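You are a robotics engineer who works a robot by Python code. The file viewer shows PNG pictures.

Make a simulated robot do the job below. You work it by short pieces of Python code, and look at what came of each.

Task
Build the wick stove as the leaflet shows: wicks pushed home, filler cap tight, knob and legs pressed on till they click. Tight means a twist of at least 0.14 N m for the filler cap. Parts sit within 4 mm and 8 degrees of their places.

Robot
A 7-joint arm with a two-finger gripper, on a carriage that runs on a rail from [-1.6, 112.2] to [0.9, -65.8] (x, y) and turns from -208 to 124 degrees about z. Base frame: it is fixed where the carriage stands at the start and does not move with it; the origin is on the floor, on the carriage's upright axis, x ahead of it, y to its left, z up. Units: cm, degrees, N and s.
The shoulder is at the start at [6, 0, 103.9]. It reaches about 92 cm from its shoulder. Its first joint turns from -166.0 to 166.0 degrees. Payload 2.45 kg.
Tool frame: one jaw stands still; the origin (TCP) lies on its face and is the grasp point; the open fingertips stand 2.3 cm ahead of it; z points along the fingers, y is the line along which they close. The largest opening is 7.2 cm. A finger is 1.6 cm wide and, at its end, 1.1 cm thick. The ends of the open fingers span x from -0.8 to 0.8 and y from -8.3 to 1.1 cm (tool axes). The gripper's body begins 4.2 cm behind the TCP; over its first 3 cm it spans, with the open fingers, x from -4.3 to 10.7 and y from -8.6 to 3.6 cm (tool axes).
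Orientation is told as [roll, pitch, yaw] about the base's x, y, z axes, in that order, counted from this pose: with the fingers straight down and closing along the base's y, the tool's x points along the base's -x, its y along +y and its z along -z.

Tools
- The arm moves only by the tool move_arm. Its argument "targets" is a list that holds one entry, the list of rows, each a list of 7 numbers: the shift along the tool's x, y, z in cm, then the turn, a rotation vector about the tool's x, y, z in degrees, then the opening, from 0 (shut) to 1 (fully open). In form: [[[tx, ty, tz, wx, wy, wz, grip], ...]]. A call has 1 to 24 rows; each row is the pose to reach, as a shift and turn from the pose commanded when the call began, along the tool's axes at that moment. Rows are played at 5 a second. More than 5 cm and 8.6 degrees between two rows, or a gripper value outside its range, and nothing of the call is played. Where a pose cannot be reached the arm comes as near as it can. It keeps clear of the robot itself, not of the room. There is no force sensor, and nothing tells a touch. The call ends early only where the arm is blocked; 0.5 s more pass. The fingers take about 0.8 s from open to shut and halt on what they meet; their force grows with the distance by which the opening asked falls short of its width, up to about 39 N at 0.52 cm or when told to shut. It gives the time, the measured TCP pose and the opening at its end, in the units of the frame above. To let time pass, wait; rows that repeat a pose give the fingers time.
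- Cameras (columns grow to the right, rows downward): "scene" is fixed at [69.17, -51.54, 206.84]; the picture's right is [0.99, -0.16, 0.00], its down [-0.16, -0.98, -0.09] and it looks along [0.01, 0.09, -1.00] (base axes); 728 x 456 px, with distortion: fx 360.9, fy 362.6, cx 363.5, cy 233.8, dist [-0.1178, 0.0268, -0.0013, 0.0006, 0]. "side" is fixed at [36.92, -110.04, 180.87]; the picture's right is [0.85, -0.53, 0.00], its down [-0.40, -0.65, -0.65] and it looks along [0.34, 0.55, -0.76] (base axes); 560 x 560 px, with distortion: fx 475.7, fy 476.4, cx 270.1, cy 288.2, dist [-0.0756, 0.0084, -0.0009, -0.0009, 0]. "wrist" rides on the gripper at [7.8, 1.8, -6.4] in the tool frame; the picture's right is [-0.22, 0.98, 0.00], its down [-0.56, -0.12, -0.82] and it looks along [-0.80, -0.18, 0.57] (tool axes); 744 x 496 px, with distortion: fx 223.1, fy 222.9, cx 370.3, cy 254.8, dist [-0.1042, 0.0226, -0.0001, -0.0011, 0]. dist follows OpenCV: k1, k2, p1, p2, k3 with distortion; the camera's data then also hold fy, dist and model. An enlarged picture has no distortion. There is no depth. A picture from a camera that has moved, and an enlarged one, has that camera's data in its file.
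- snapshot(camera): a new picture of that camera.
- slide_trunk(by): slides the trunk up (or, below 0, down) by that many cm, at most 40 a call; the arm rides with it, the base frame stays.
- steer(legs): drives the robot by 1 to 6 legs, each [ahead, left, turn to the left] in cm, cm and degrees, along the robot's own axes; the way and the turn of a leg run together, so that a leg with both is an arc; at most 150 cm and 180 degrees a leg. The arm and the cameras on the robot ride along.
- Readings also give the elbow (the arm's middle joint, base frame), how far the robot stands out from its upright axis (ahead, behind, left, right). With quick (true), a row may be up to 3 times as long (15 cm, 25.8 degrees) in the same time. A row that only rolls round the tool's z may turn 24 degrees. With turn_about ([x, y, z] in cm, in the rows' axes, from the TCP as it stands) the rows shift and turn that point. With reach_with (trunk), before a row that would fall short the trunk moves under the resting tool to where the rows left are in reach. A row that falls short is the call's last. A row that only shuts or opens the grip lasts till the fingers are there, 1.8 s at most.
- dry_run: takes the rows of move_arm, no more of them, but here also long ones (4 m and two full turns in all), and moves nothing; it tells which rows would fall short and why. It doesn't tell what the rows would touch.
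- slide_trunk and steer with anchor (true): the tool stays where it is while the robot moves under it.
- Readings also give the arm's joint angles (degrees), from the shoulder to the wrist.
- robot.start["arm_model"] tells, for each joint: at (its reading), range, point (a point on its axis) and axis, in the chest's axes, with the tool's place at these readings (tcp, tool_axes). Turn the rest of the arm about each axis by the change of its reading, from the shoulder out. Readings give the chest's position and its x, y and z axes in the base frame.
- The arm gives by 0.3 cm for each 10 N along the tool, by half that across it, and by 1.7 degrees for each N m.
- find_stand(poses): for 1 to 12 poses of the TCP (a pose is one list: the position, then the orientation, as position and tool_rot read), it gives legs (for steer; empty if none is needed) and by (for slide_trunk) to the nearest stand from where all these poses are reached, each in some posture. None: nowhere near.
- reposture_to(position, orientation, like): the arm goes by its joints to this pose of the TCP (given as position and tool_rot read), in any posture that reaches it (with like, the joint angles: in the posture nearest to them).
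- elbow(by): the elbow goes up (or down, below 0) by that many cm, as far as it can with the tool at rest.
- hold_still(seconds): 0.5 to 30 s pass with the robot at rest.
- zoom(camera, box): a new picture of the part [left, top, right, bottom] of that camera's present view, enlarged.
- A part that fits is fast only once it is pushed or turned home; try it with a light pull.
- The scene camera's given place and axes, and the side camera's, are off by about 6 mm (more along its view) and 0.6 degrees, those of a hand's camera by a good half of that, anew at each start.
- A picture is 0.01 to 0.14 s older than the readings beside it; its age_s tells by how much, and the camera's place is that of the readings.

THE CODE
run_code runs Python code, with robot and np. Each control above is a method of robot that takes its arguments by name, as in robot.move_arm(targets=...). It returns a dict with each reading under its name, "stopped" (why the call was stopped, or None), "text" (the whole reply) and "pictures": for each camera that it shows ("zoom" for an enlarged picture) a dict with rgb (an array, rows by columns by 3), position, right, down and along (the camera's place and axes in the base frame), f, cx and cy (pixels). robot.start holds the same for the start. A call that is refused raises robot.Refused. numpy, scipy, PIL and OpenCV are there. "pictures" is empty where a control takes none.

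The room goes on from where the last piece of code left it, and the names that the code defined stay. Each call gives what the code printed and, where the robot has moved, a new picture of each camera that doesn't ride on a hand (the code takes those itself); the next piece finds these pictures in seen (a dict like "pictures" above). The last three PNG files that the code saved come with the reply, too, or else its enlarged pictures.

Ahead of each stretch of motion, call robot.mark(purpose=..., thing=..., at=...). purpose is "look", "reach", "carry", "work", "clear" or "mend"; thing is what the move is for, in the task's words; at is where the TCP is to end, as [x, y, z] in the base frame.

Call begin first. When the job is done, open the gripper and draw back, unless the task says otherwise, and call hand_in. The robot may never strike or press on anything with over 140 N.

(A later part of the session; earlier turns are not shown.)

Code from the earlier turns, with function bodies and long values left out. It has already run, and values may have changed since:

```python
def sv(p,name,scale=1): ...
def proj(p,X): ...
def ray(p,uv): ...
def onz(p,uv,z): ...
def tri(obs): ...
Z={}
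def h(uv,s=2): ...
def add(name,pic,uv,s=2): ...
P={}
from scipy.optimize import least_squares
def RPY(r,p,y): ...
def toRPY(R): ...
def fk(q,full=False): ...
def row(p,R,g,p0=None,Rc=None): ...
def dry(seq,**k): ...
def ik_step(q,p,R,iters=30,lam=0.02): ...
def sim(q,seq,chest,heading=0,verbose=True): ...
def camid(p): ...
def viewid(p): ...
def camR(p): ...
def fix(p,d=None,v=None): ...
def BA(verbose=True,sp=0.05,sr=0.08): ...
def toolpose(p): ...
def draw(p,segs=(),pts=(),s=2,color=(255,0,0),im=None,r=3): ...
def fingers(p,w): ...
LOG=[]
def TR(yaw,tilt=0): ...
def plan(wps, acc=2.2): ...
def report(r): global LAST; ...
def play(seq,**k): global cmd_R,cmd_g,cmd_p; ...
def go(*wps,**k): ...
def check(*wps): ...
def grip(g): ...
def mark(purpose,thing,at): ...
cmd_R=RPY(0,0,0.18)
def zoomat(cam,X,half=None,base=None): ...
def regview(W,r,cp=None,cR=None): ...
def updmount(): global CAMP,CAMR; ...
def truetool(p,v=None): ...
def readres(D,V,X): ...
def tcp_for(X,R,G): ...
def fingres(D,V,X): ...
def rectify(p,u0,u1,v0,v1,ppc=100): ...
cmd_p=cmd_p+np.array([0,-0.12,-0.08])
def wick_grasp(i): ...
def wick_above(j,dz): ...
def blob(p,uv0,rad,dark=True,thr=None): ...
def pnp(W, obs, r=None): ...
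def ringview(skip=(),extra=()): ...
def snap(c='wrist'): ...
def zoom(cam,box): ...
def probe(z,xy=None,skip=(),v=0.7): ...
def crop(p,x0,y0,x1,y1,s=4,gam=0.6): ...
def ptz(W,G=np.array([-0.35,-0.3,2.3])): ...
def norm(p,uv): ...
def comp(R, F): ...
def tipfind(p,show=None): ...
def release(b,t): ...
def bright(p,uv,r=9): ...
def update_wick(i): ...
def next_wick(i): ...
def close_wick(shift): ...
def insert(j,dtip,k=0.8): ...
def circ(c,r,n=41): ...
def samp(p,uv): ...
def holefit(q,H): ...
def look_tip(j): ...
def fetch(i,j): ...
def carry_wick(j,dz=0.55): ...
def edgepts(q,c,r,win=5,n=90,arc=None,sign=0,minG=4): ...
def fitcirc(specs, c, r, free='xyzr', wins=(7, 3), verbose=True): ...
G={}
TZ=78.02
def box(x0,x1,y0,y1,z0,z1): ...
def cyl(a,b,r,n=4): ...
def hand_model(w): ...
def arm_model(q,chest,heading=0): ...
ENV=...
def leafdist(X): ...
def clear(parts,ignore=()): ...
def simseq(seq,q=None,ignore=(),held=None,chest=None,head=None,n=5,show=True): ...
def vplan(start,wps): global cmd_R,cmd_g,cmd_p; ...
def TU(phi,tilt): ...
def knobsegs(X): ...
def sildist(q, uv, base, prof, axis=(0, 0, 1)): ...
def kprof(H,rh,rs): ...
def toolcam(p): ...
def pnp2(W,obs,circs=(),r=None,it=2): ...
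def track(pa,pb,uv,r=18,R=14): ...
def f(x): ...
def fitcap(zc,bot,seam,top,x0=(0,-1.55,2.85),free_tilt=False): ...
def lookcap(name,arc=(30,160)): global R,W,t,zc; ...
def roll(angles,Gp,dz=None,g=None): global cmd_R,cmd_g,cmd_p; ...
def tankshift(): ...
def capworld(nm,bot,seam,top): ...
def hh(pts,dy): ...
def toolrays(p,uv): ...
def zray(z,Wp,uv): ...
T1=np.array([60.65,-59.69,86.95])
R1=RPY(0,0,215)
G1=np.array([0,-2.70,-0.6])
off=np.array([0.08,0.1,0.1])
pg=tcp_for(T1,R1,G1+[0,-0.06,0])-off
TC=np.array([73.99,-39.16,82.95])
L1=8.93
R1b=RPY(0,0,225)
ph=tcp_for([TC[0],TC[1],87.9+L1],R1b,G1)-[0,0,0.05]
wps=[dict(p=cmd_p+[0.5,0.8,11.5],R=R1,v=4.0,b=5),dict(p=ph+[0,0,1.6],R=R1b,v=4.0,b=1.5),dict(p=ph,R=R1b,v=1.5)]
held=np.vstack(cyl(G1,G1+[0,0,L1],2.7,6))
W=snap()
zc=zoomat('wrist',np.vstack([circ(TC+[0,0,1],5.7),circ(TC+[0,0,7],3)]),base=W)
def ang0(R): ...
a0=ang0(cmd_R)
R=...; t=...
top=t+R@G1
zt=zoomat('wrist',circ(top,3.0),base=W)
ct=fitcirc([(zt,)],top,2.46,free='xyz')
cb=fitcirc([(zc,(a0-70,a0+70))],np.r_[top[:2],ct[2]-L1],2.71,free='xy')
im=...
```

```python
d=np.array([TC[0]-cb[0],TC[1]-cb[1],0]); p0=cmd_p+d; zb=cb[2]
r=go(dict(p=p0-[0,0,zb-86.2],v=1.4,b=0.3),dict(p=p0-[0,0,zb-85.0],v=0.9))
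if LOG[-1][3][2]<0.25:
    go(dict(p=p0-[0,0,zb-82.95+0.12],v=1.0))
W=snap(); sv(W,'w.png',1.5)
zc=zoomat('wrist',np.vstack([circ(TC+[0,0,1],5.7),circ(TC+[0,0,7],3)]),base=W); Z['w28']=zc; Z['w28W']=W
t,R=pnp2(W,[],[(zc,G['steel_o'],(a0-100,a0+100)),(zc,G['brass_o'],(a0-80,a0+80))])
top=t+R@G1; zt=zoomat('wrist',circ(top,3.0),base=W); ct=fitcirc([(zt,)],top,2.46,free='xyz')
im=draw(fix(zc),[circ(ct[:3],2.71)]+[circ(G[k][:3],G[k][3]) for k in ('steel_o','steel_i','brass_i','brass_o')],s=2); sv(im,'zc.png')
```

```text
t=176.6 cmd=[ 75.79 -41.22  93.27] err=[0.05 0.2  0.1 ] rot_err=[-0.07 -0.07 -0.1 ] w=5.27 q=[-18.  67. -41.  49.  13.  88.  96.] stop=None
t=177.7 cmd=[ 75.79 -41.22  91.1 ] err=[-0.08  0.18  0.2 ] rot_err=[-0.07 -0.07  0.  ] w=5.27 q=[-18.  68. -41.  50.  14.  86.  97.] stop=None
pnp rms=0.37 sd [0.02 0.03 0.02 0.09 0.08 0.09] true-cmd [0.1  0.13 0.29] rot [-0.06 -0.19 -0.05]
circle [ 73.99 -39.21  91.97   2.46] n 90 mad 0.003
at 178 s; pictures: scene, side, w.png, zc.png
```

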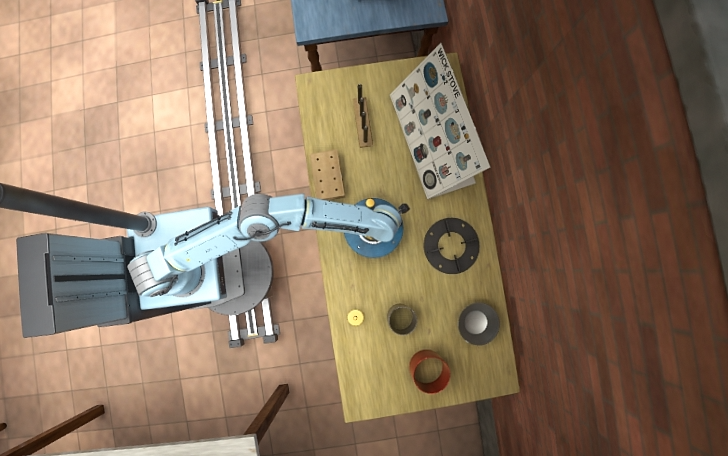

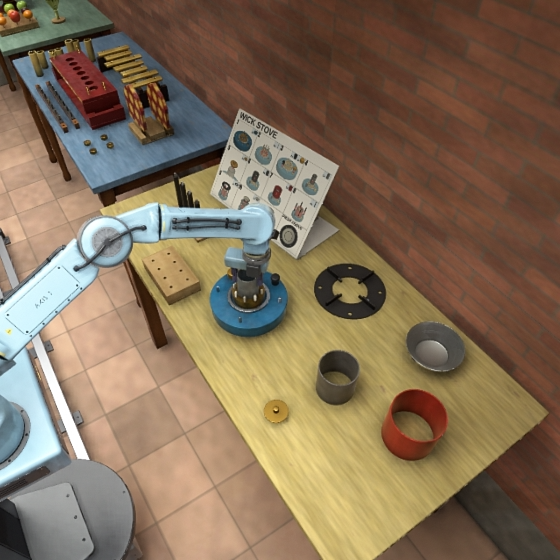

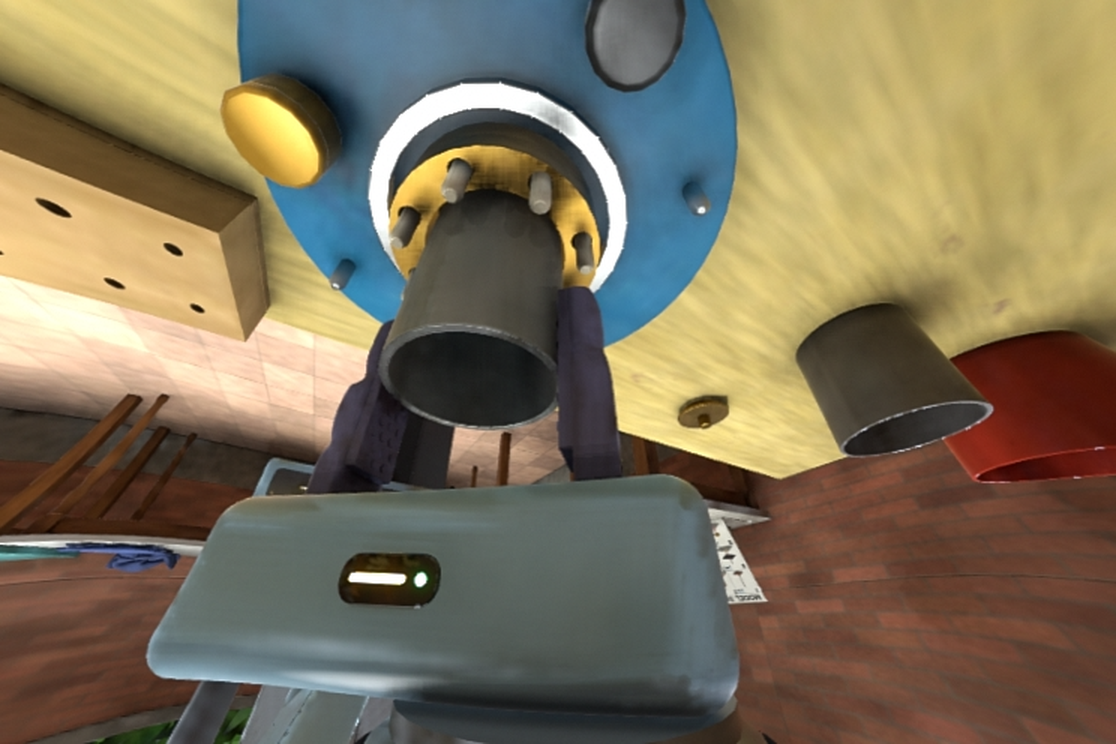

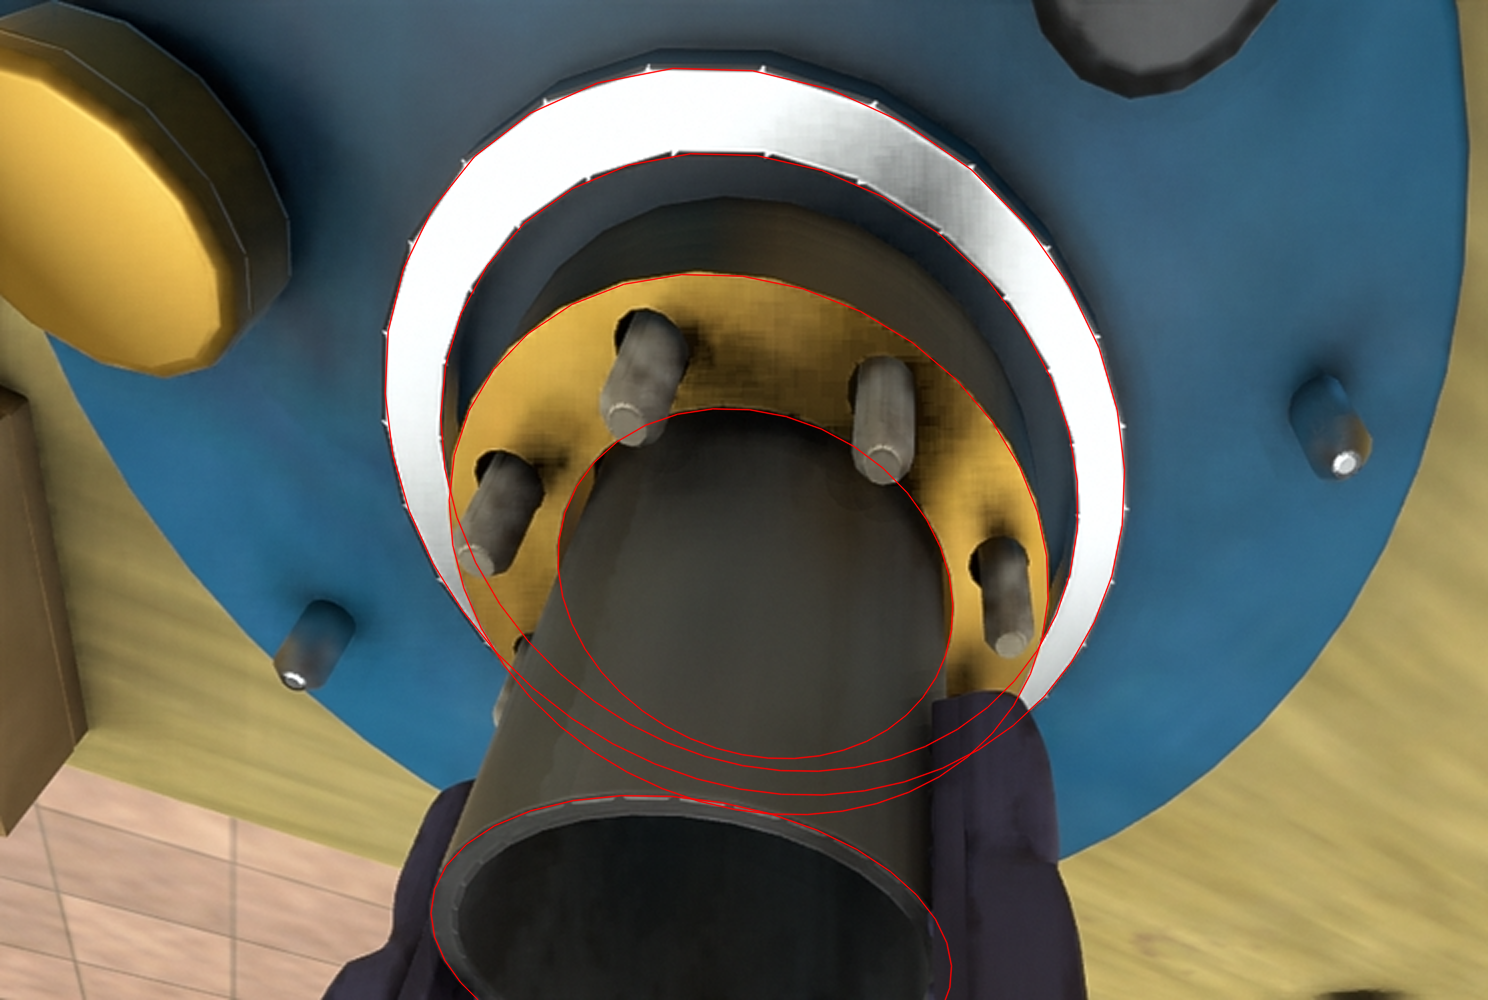

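```python
SP=np.array([63.51,-69.2,79.12]); zs=Z['w26_spr']
zs2=zoomat('wrist',circ(SP,3.3),base=W)
a=draw(fix(zs),[circ(SP,2.87),circ(SP+[0,0,1.2],0.65),circ(SP,0.65)],s=2); sv(a,'a.png')
b=draw(fix(zs2),[circ(SP,2.87),circ(SP+[0,0,1.2],0.65),circ(SP,0.65)],s=2); sv(b,'b.png')
zs3=zoomat('side',circ(SP,3.3)); sv(zs3,'c.png',1.5)
```

```text
at 178 s; pictures: a.png, b.png, c.png
```

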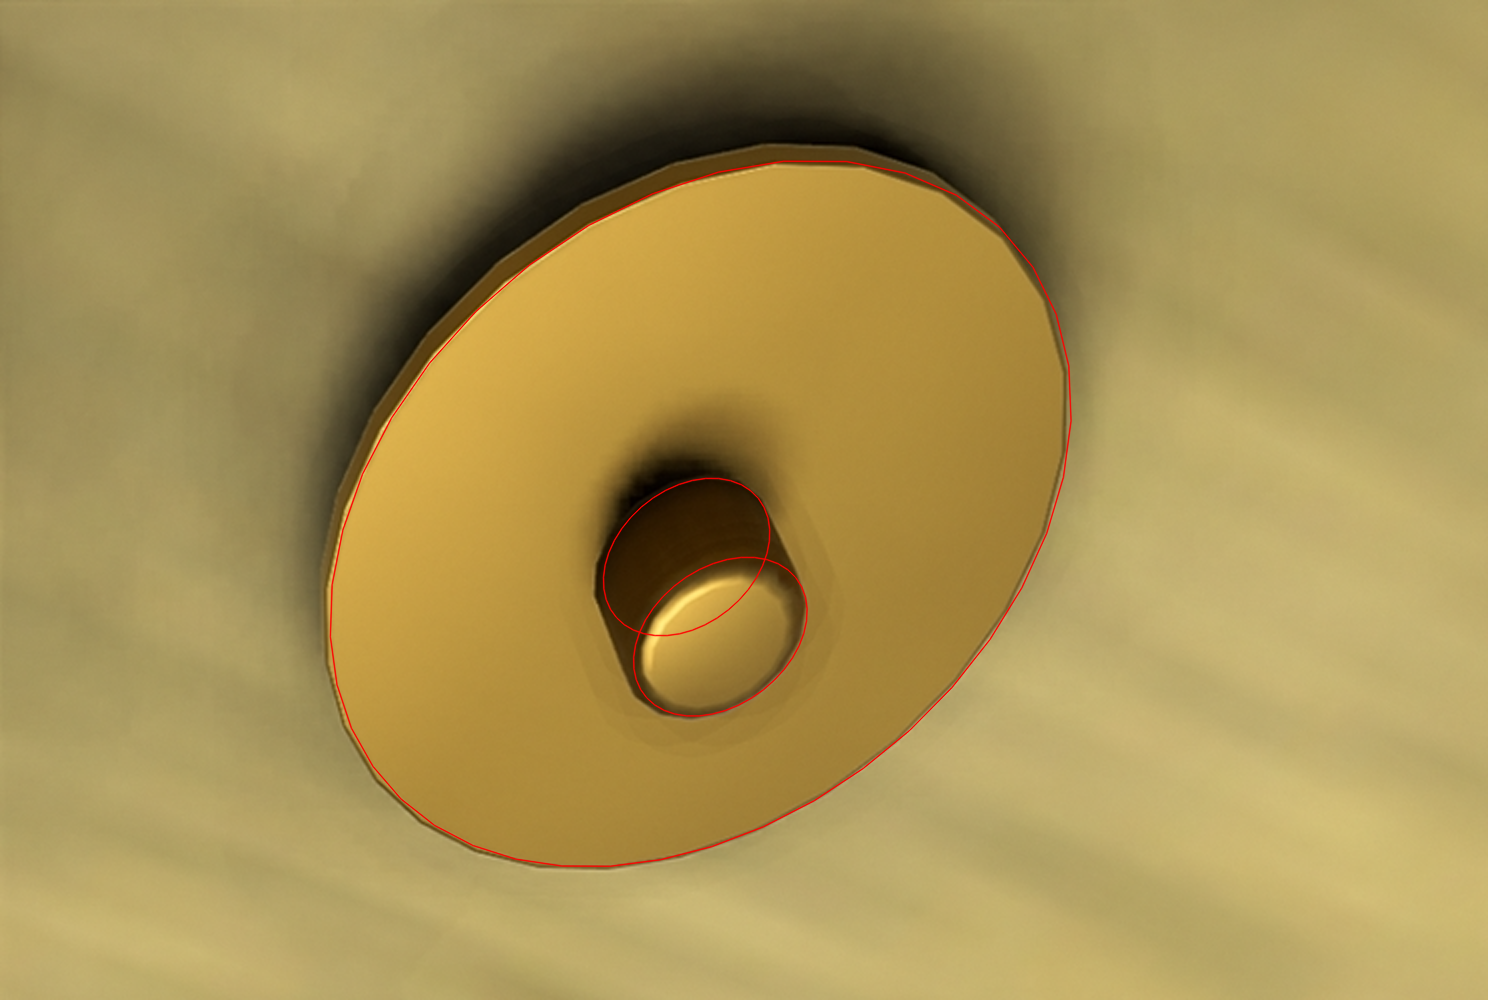

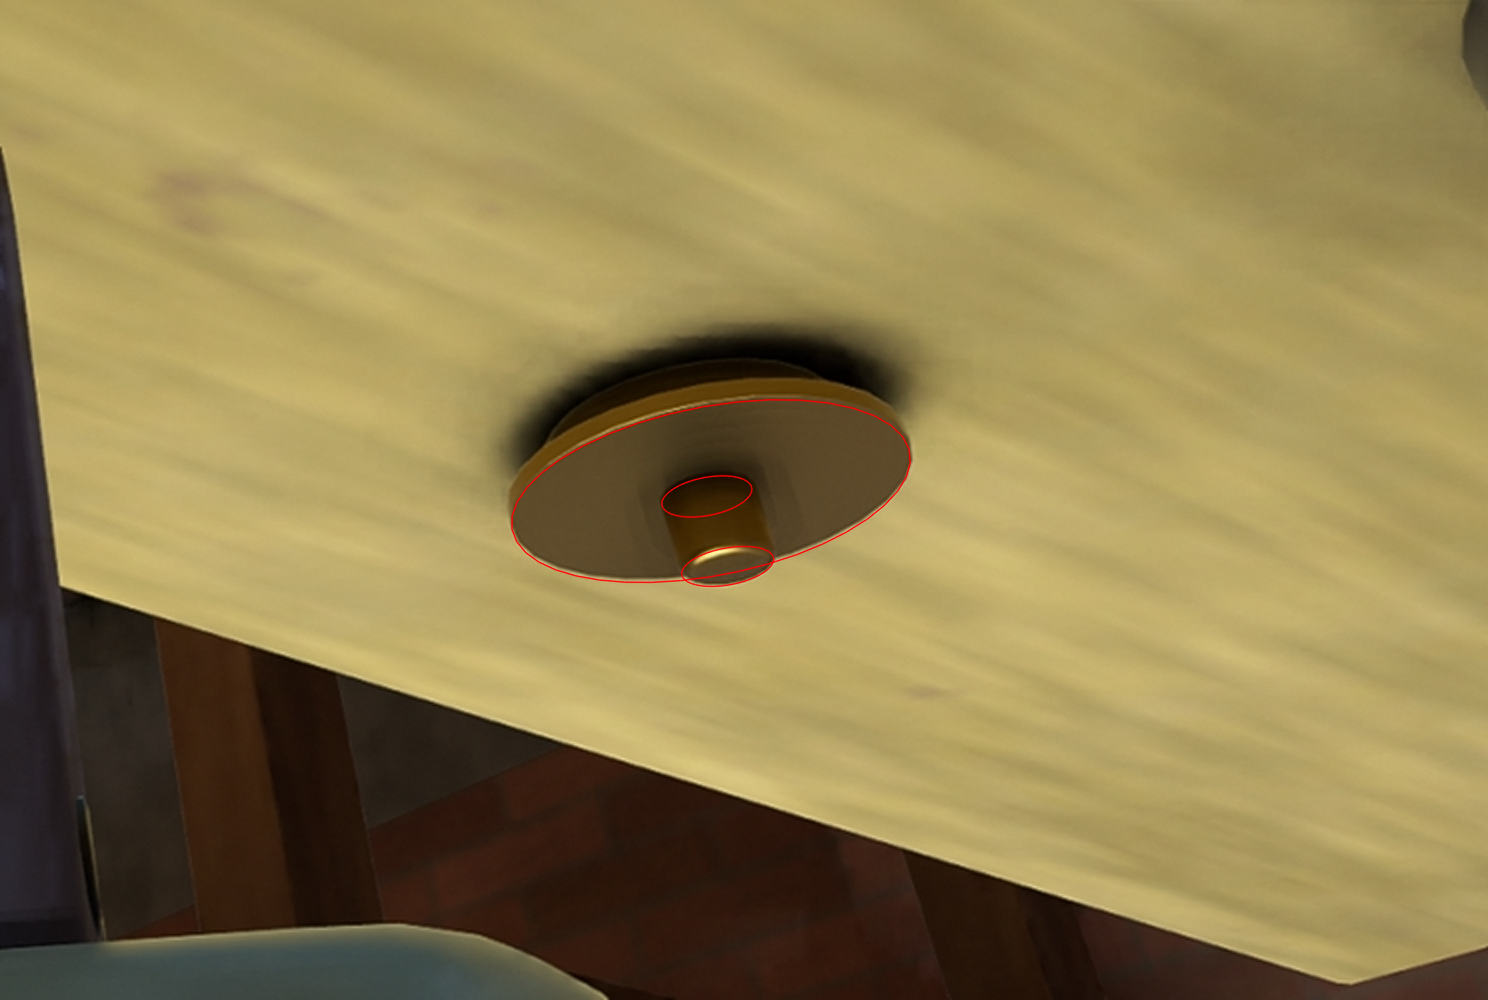

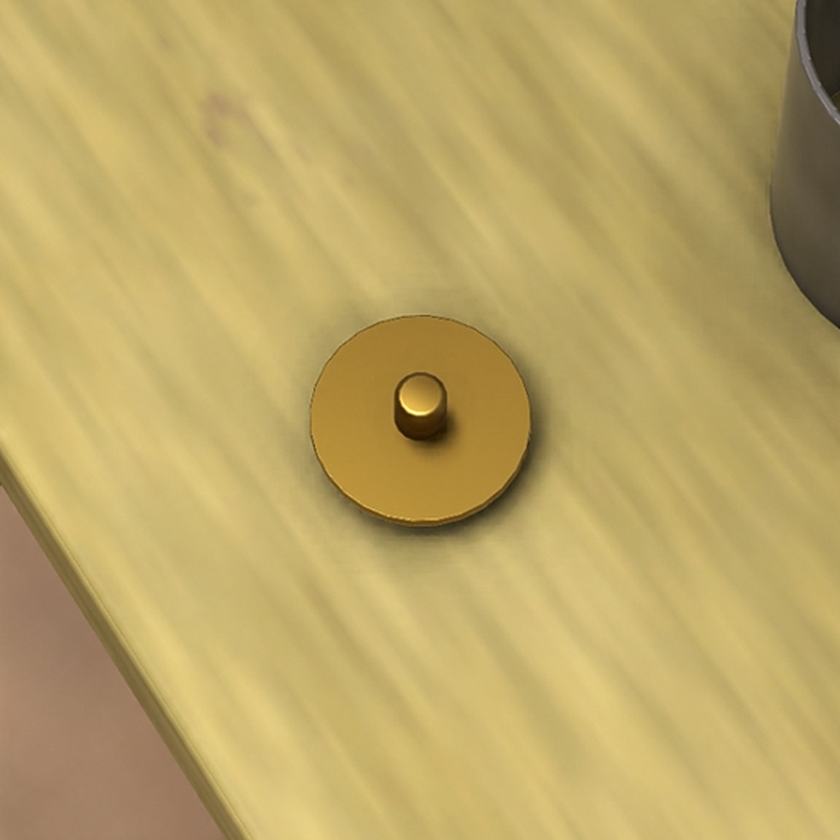

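```python
ENV['tube1']=(73.99,-39.2,2.71,83,92.0)
mark('clear','inner tube',cmd_p+[0,0,4.5])
play([(cmd_p+[0,0,0.1],cmd_R,0.86)])
RS=RPY(0,0,245); GS=np.array([0,-0.67,2.55])   # disc top centre in the tool
ph=tcp_for(SP,RS,GS+[0,-0.45,0])+[0,0,2.2]
up=cmd_p+cmd_R[:,1]*0.35+[0,0,1.0]
wps=[dict(p=up,v=1.6,b=0.4),dict(p=up+[0,0,5.2],b=2.2,v=3.5),dict(p=ph+[2.0,5,11],R=RS,g=0.34,b=6),dict(p=ph,v=3.5)]
simseq(plan(wps),n=6)
mark('reach','spreader',tcp_for(SP,RS,GS))
go(*wps)
W=snap(); zc=zoomat('wrist',np.vstack([circ(SP,3.2),circ(SP+[0,0,2],2)]),base=W); Z['w29']=zc; Z['w29W']=W
t,R=pnp2(W,[],[(zc,G['sprd'],None)])
sv(draw(fix(zc),[circ(SP,2.87),circ(SP+[0,0,1.2],0.67),circ(SP,0.67)],s=2),'zc.png')
```

```text
t=178.3 cmd=[ 75.79 -41.22  91.2 ] err=[0.04 0.16 0.16] rot_err=[0. 0. 0.] w=6.2 q=[-18.  68. -41.  50.  14.  86.  97.] stop=None
 rows 12 ikerr 0.00 q_end [  6.  63. -31.  75.  20.  61.  53.] q4min 46 q7 53..96 | fixed/tube1 0.3@0, moving/tube1 0.4@0, fixed/spr 1.2@11, moving/spr 1.2@11, fixed/wicks 3.2@0, moving/wicks 3.2@0
t=181.4 cmd=[ 64.53 -69.67  83.87] err=[ 0.08 -0.02  0.07] rot_err=[-0.22 -0.23 -0.1 ] w=2.46 q=[  6.  63. -32.  75.  20.  61.  53.] stop=None
pnp rms=0.62 sd [0.02 0.03 0.04 0.09 0.09 0.09] true-cmd [ 0.04  0.01 -0.03] rot [-0.23 -0.21 -0.04]
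at 181 s; pictures: scene, side, zc.png
```

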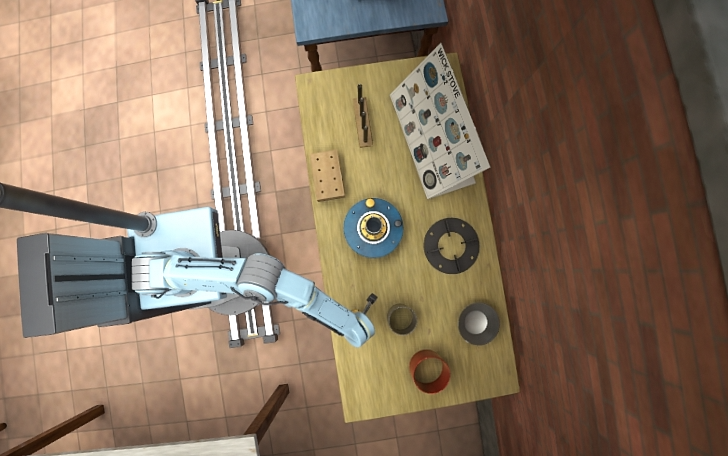

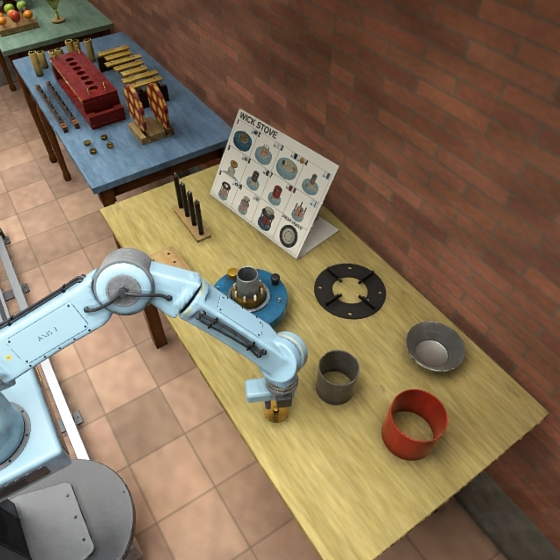

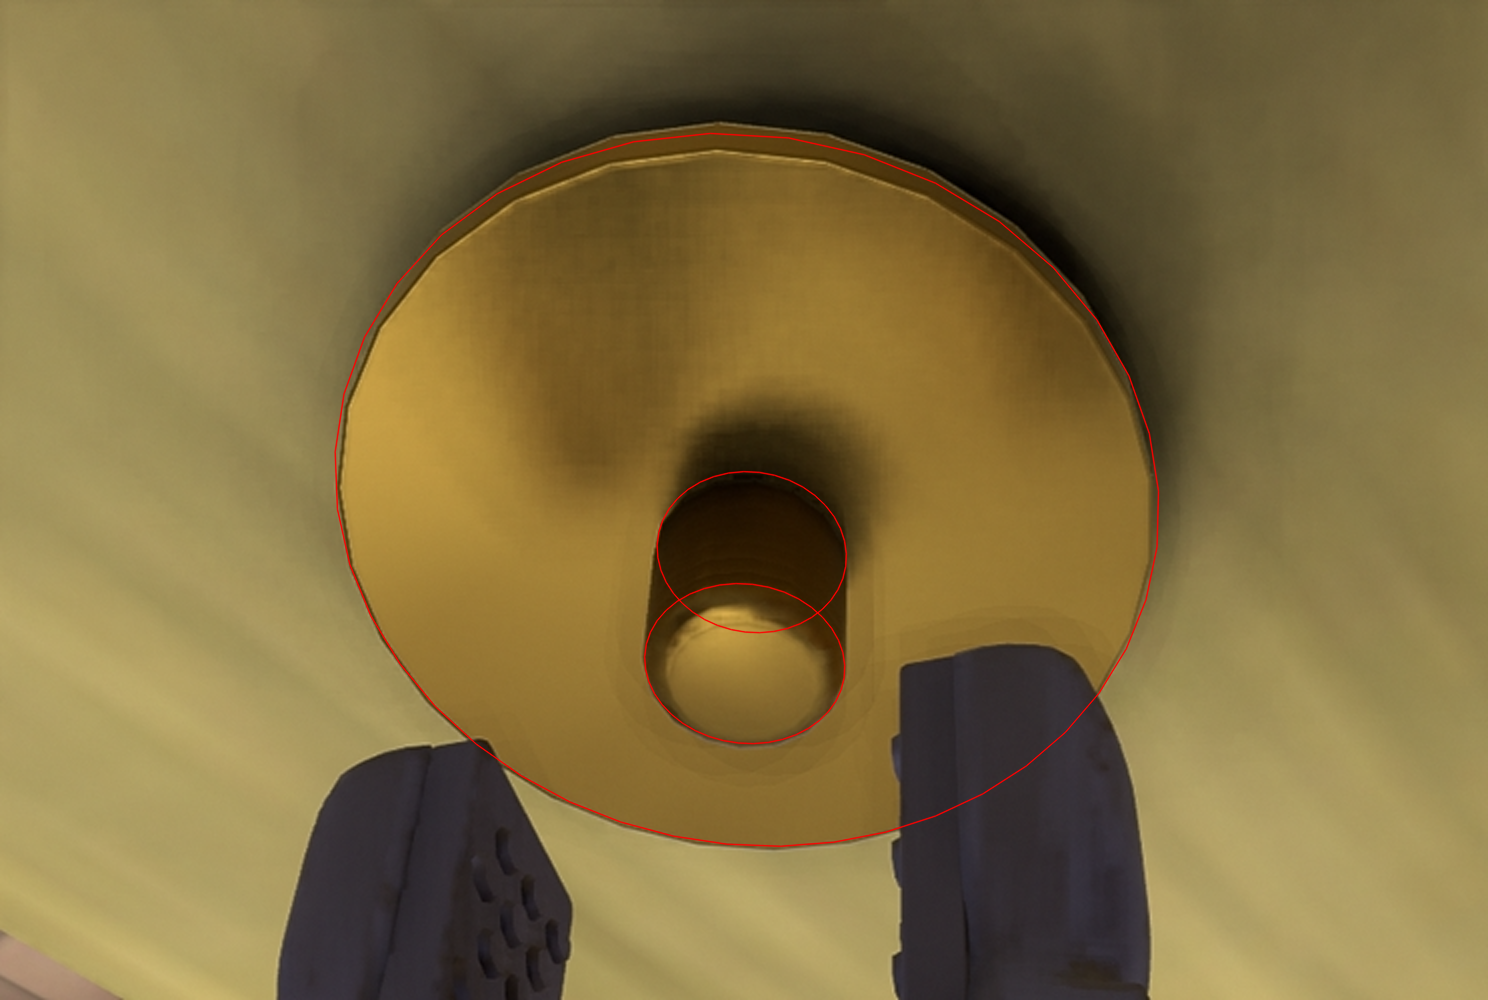

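```python
pg=tcp_for(SP,RS,GS+[0,-0.05,0])-[0.06,0.02,0.1]
go(dict(p=pg+RS[:,1]*0.25+[0,0,0.5],g=0.3,v=1.5,b=0.3),dict(p=pg,v=0.8))
grip(0.12)
TT=np.array([73.99,-39.2,92.0]); RS2=RPY(0,0,255)
ph=tcp_for(TT+[0,0,1.1+1.3],RS2,GS)-[0.06,0.13,0.05]
wps=[dict(p=cmd_p+[1.0,3,16.0],R=RS,v=4.0,b=7),dict(p=ph+[0,0,1.8],R=RS2,v=4.0,b=1.6),dict(p=ph,R=RS2,v=1.5)]
held=np.vstack(cyl(GS,GS+[0,0,1.1],2.87,3))
simseq(plan(wps),ignore=('spr',),held=held,n=6)
mark('carry','spreader',tcp_for(TT+[0,0,0.3],RS2,GS))
go(*wps)
W=snap(); sv(W,'w.png',1.5); a0=ang0(cmd_R)
zr=zoomat('wrist',np.vstack([circ(TC+[0,0,0.6],5.8),circ(TC+[0,0,2.5],4.3)]),base=W)
zc=zoomat('wrist',np.vstack([circ(TT,3.0),circ(TT+[0,0,2.4],3)]),base=W); Z['w30']=zc; Z['w30W']=W
t,R=pnp2(W,[],[(zr,G['steel_o'],(a0-100,a0+100)),(zr,G['brass_o'],(a0-70,a0+70))])
sv(draw(fix(zc),[circ(TT,2.71),circ(TT,2.46),circ(t+R@GS,2.87),circ(t+R@GS+[0,0,1.2],0.67)],s=2),'zc.png')
```

```text
t=182.4 cmd=[ 64.1  -69.52  81.57] err=[ 0.01  0.1  -0.  ] rot_err=[-0.22 -0.23 -0.1 ] w=2.1 q=[  6.  64. -31.  76.  22.  58.  53.] stop=None
t=183.4 cmd=[ 64.1  -69.52  81.57] err=[0.01 0.1  0.01] rot_err=[-0.18 -0.14 -0.1 ] w=1.25 q=[  6.  64. -31.  76.  22.  58.  53.] stop=None
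 rows 14 ikerr 0.00 q_end [-18.  61. -35.  52.   5.  88.  69.] q4min 52 q7 52..69 | held/tube1 1.3@13, held/table 2.0@0, fixed/tube1 2.6@13, moving/tube1 2.6@13, fixed/table 3.4@0, moving/table 3.4@0
t=186.6 cmd=[ 74.58 -39.5   96.9 ] err=[-0.01  0.05  0.19] rot_err=[ 0.41 -0.01 -0.1 ] w=1.25 q=[-18.  61. -34.  51.   4.  89.  70.] stop=None
pnp rms=0.26 sd [0.03 0.04 0.03 0.09 0.09 0.08] true-cmd [0.13 0.07 0.17] rot [ 0.36 -0.03 -0.06]
at 187 s; pictures: scene, side, w.png, zc.png
```

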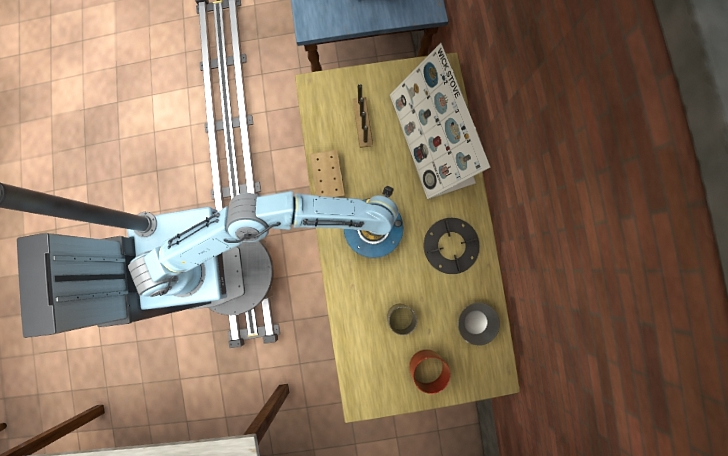

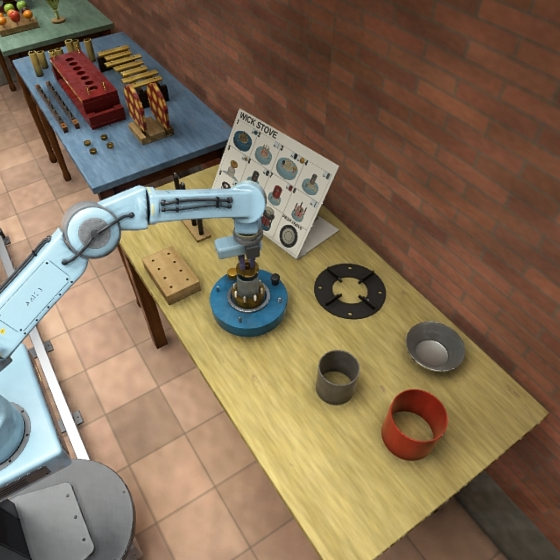

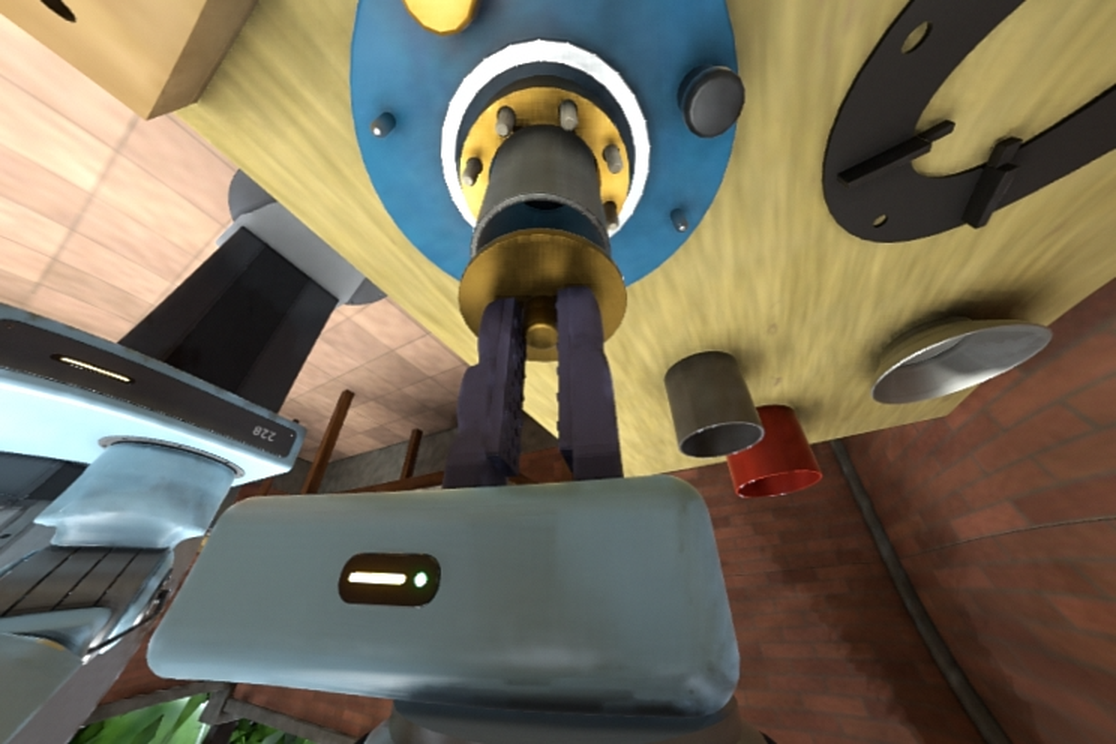

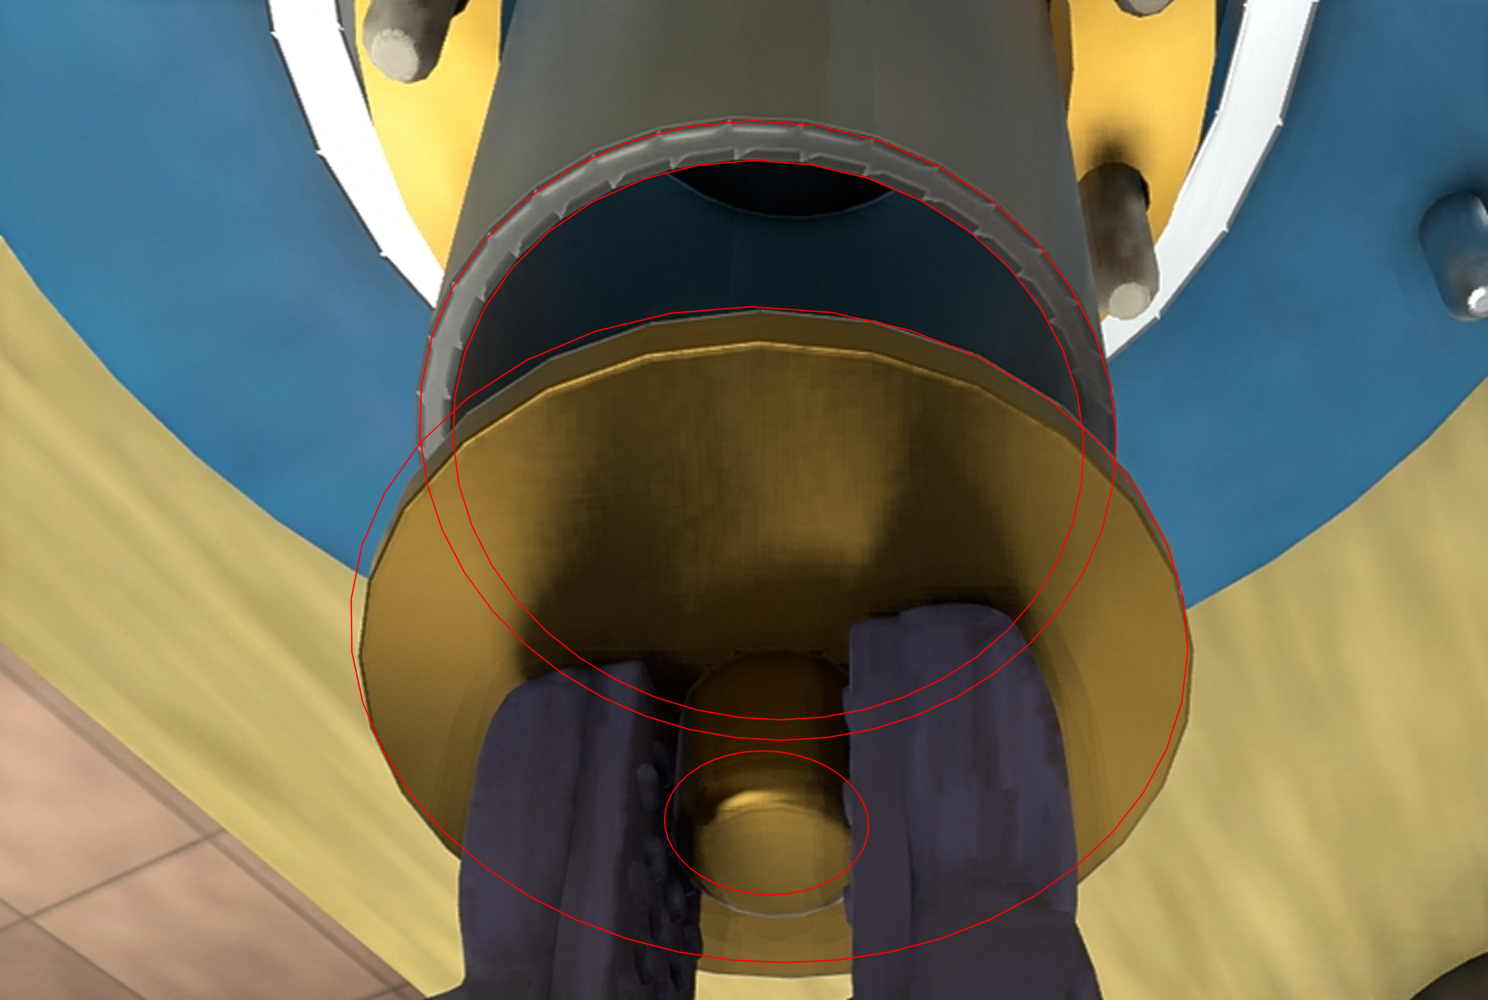

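```python
uv=h([(760,342),(872,352),(976,387),(650,354),(547,389),(463,441),(402,507),(370,582),(361,656),(368,727),(1191,652),(1186,723),(1160,790),(775,975)])
q=fix(zc)
def f(x,r=2.88): X=onz(q,uv,x[2]); return np.linalg.norm(X[:,:2]-x[:2],axis=1)-r
for r_ in (2.86,2.88,2.9):
    s=least_squares(lambda x:f(x,r_),t+R@GS); print(r_,s.x,np.std(s.fun),'in tool',R.T@(s.x-t))
ct=fitcirc([(zc,(a0-80,a0+80))],TT,2.46,free='xy')
GR=np.array([101.28,-48.97,78.4])
Z['w30_g']=zoomat('wrist',np.array([[91,-49,78.4],[98,-50,80],[101,-59,78.4],[96,-43,78.4],[101,-53,80]]),base=W); sv(Z['w30_g'],'g.png',2)
Z['w30_p']=zoomat('wrist',np.vstack([circ((105.67,-77.19,82.5),7.3),circ((105.67,-77.19,78),4.3)]),base=W); sv(Z['w30_p'],'p.png',2)
Z['w30_t']=zoomat('wrist',np.vstack([circ((79.11,-71.26,87.5),4.7),circ((79.11,-71.26,78),4.7),circ((86.07,-90.08,88.4),6.1)]),base=W); sv(Z['w30_t'],'t.png',2)
```

```text
2.86 [ 74.03 -39.39  94.58] 0.019092851566811612 in tool [-0.15 -0.66  2.48]
2.88 [ 74.   -39.44  94.52] 0.01922636801149464 in tool [-0.21 -0.68  2.54]
2.9 [ 73.97 -39.49  94.46] 0.01935988445541189 in tool [-0.26 -0.69  2.6 ]
circle [ 73.98 -39.19  92.     2.46] n 86 mad 0.005
at 187 s; pictures: g.png, p.png, t.png
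```

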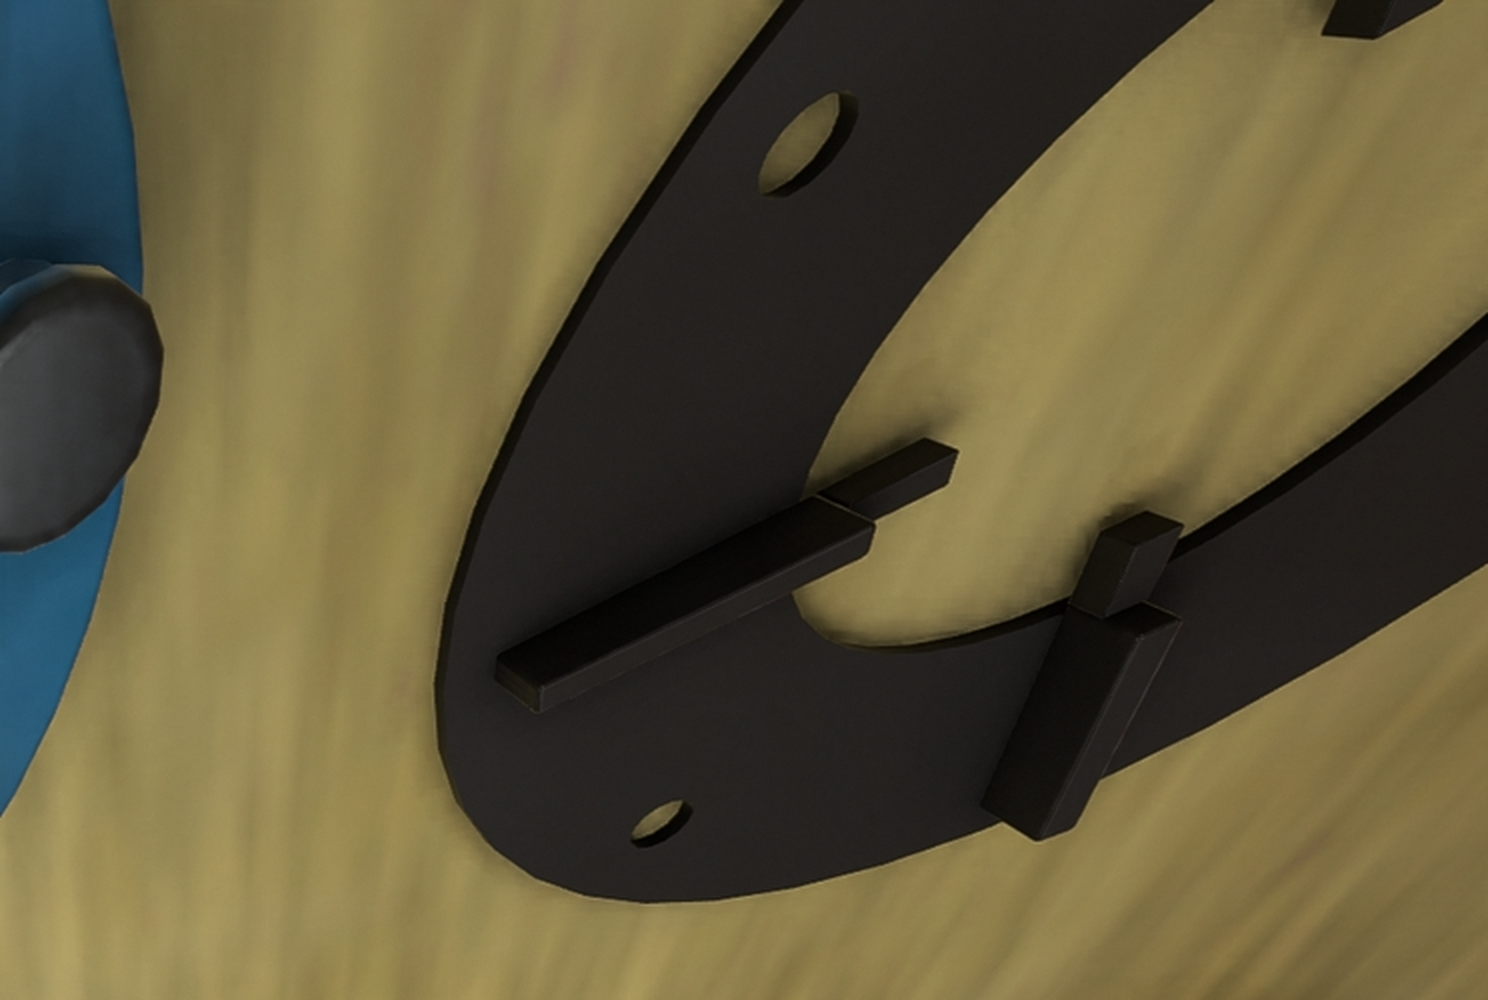

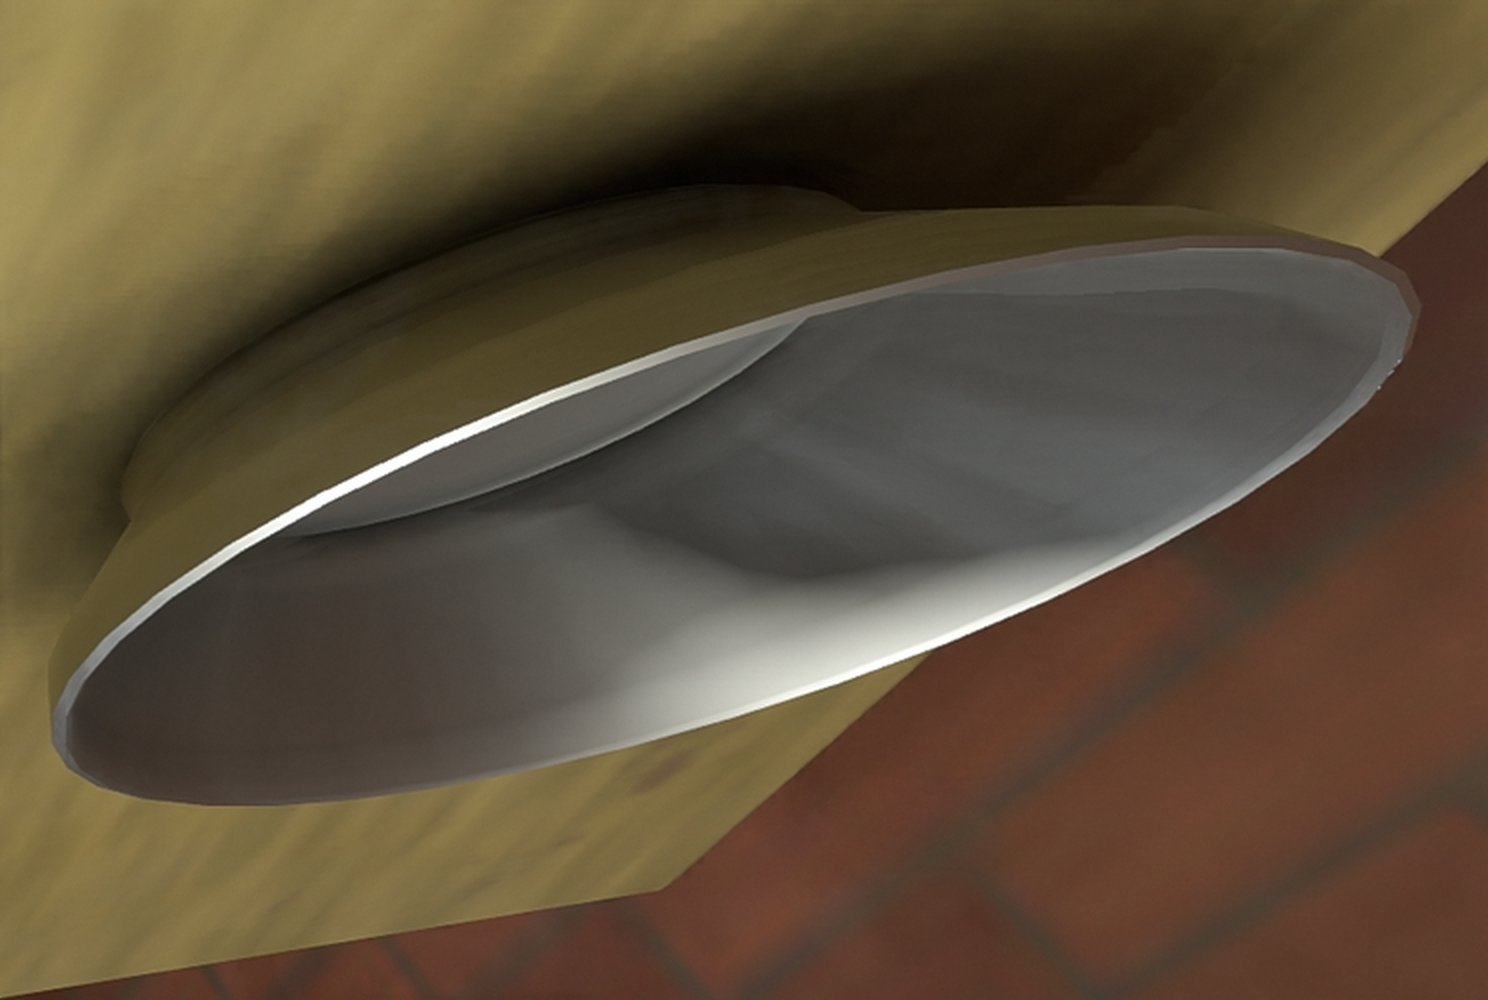

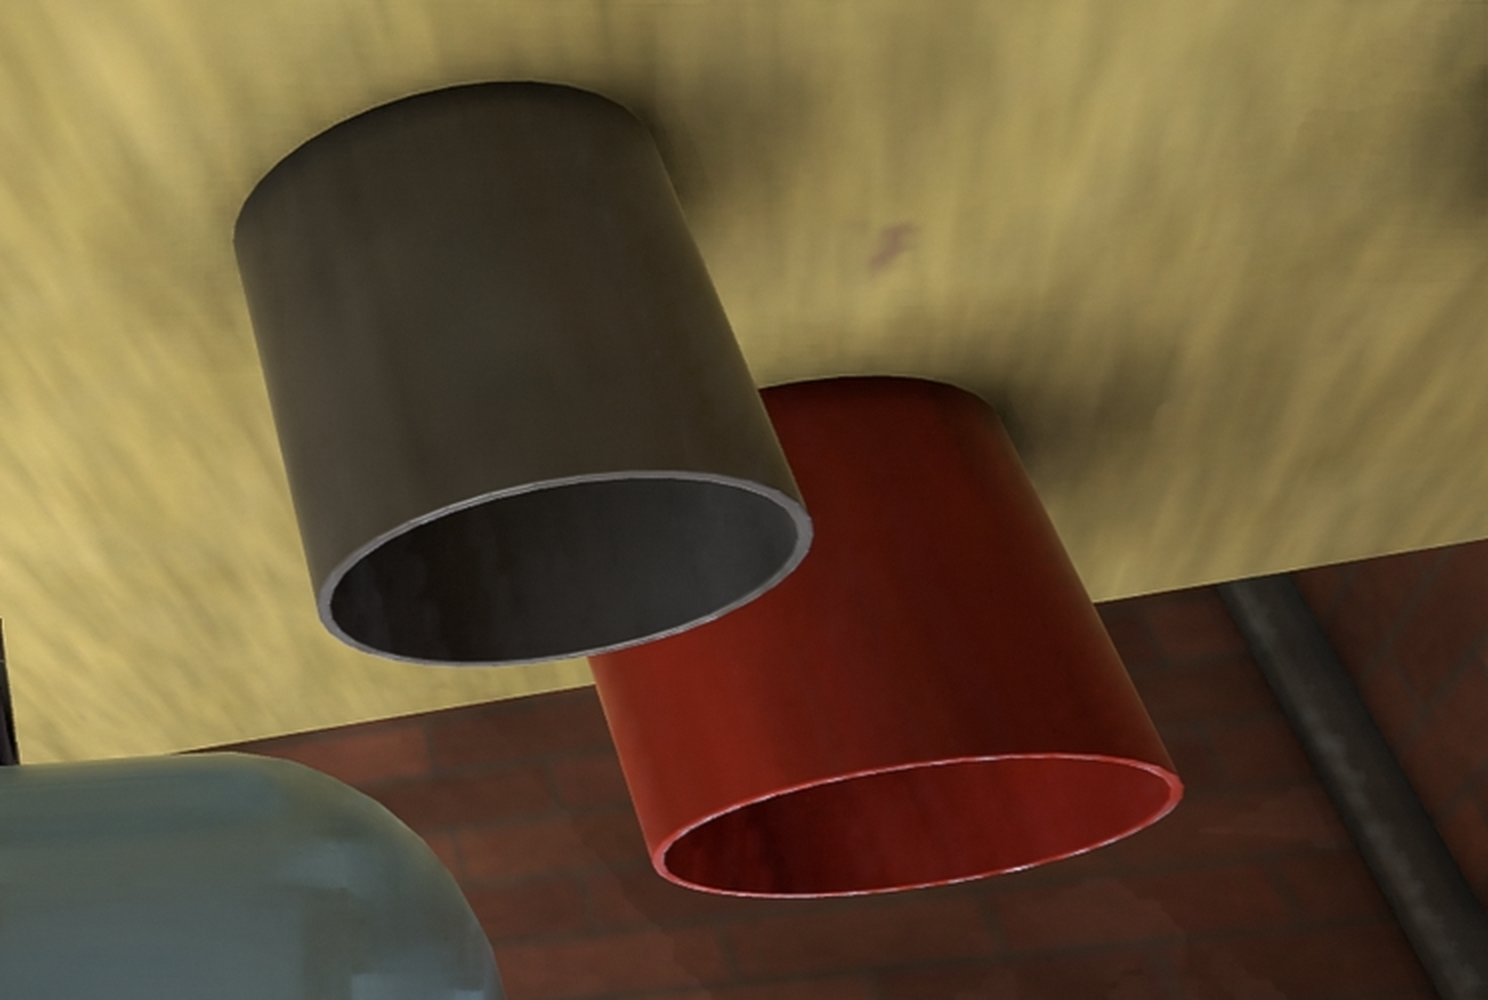

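```python
GS=np.array([-0.16,-0.66,2.49]); d=np.array([-0.05,0.21,0]); p0=cmd_p+d
go(dict(p=p0-[0,0,0.9],v=1.0,b=0.2),dict(p=p0-[0,0,1.85],v=0.7))
if LOG[-1][3][2]<0.32:
    go(dict(p=p0-[0,0,2.33],v=0.6))
W=snap(); 
zr=zoomat('wrist',np.vstack([circ(TC+[0,0,0.6],5.8),circ(TC+[0,0,2.5],4.3)]),base=W)
zc=zoomat('wrist',np.vstack([circ(TT-[0,0,2],3.0),circ(TT+[0,0,1.4],3)]),base=W); Z['w31']=zc; Z['w31W']=W
t,R=pnp2(W,[],[(zr,G['steel_o'],(a0-100,a0+100)),(zr,G['brass_o'],(a0-70,a0+70))]); print('disc top',t+R@GS)
sv(draw(fix(zc),[circ(TT+[0,0,0.3],2.87)],s=2),'zc.png')
zs=zoomat('side',circ(TT,3)); sv(zs,'zs.png',1.5)
```

```text
t=187.7 cmd=[ 74.53 -39.29  95.05] err=[0.   0.29 0.21] rot_err=[ 0.39 -0.1  -0.1 ] w=1.25 q=[-18.  62. -33.  53.   6.  86.  71.] stop=None
t=188.1 cmd=[ 74.53 -39.29  94.57] err=[0.06 0.15 0.26] rot_err=[ 0.29 -0.08 -0.1 ] w=1.25 q=[-18.  62. -33.  53.   6.  85.  71.] stop=None
pnp rms=0.35 sd [0.03 0.03 0.03 0.08 0.08 0.08] true-cmd [0.15 0.08 0.23] rot [ 0.27 -0.13 -0.12]
disc top [ 74.   -39.18  92.31]
at 188 s; pictures: scene, side, zc.png, zs.png
```

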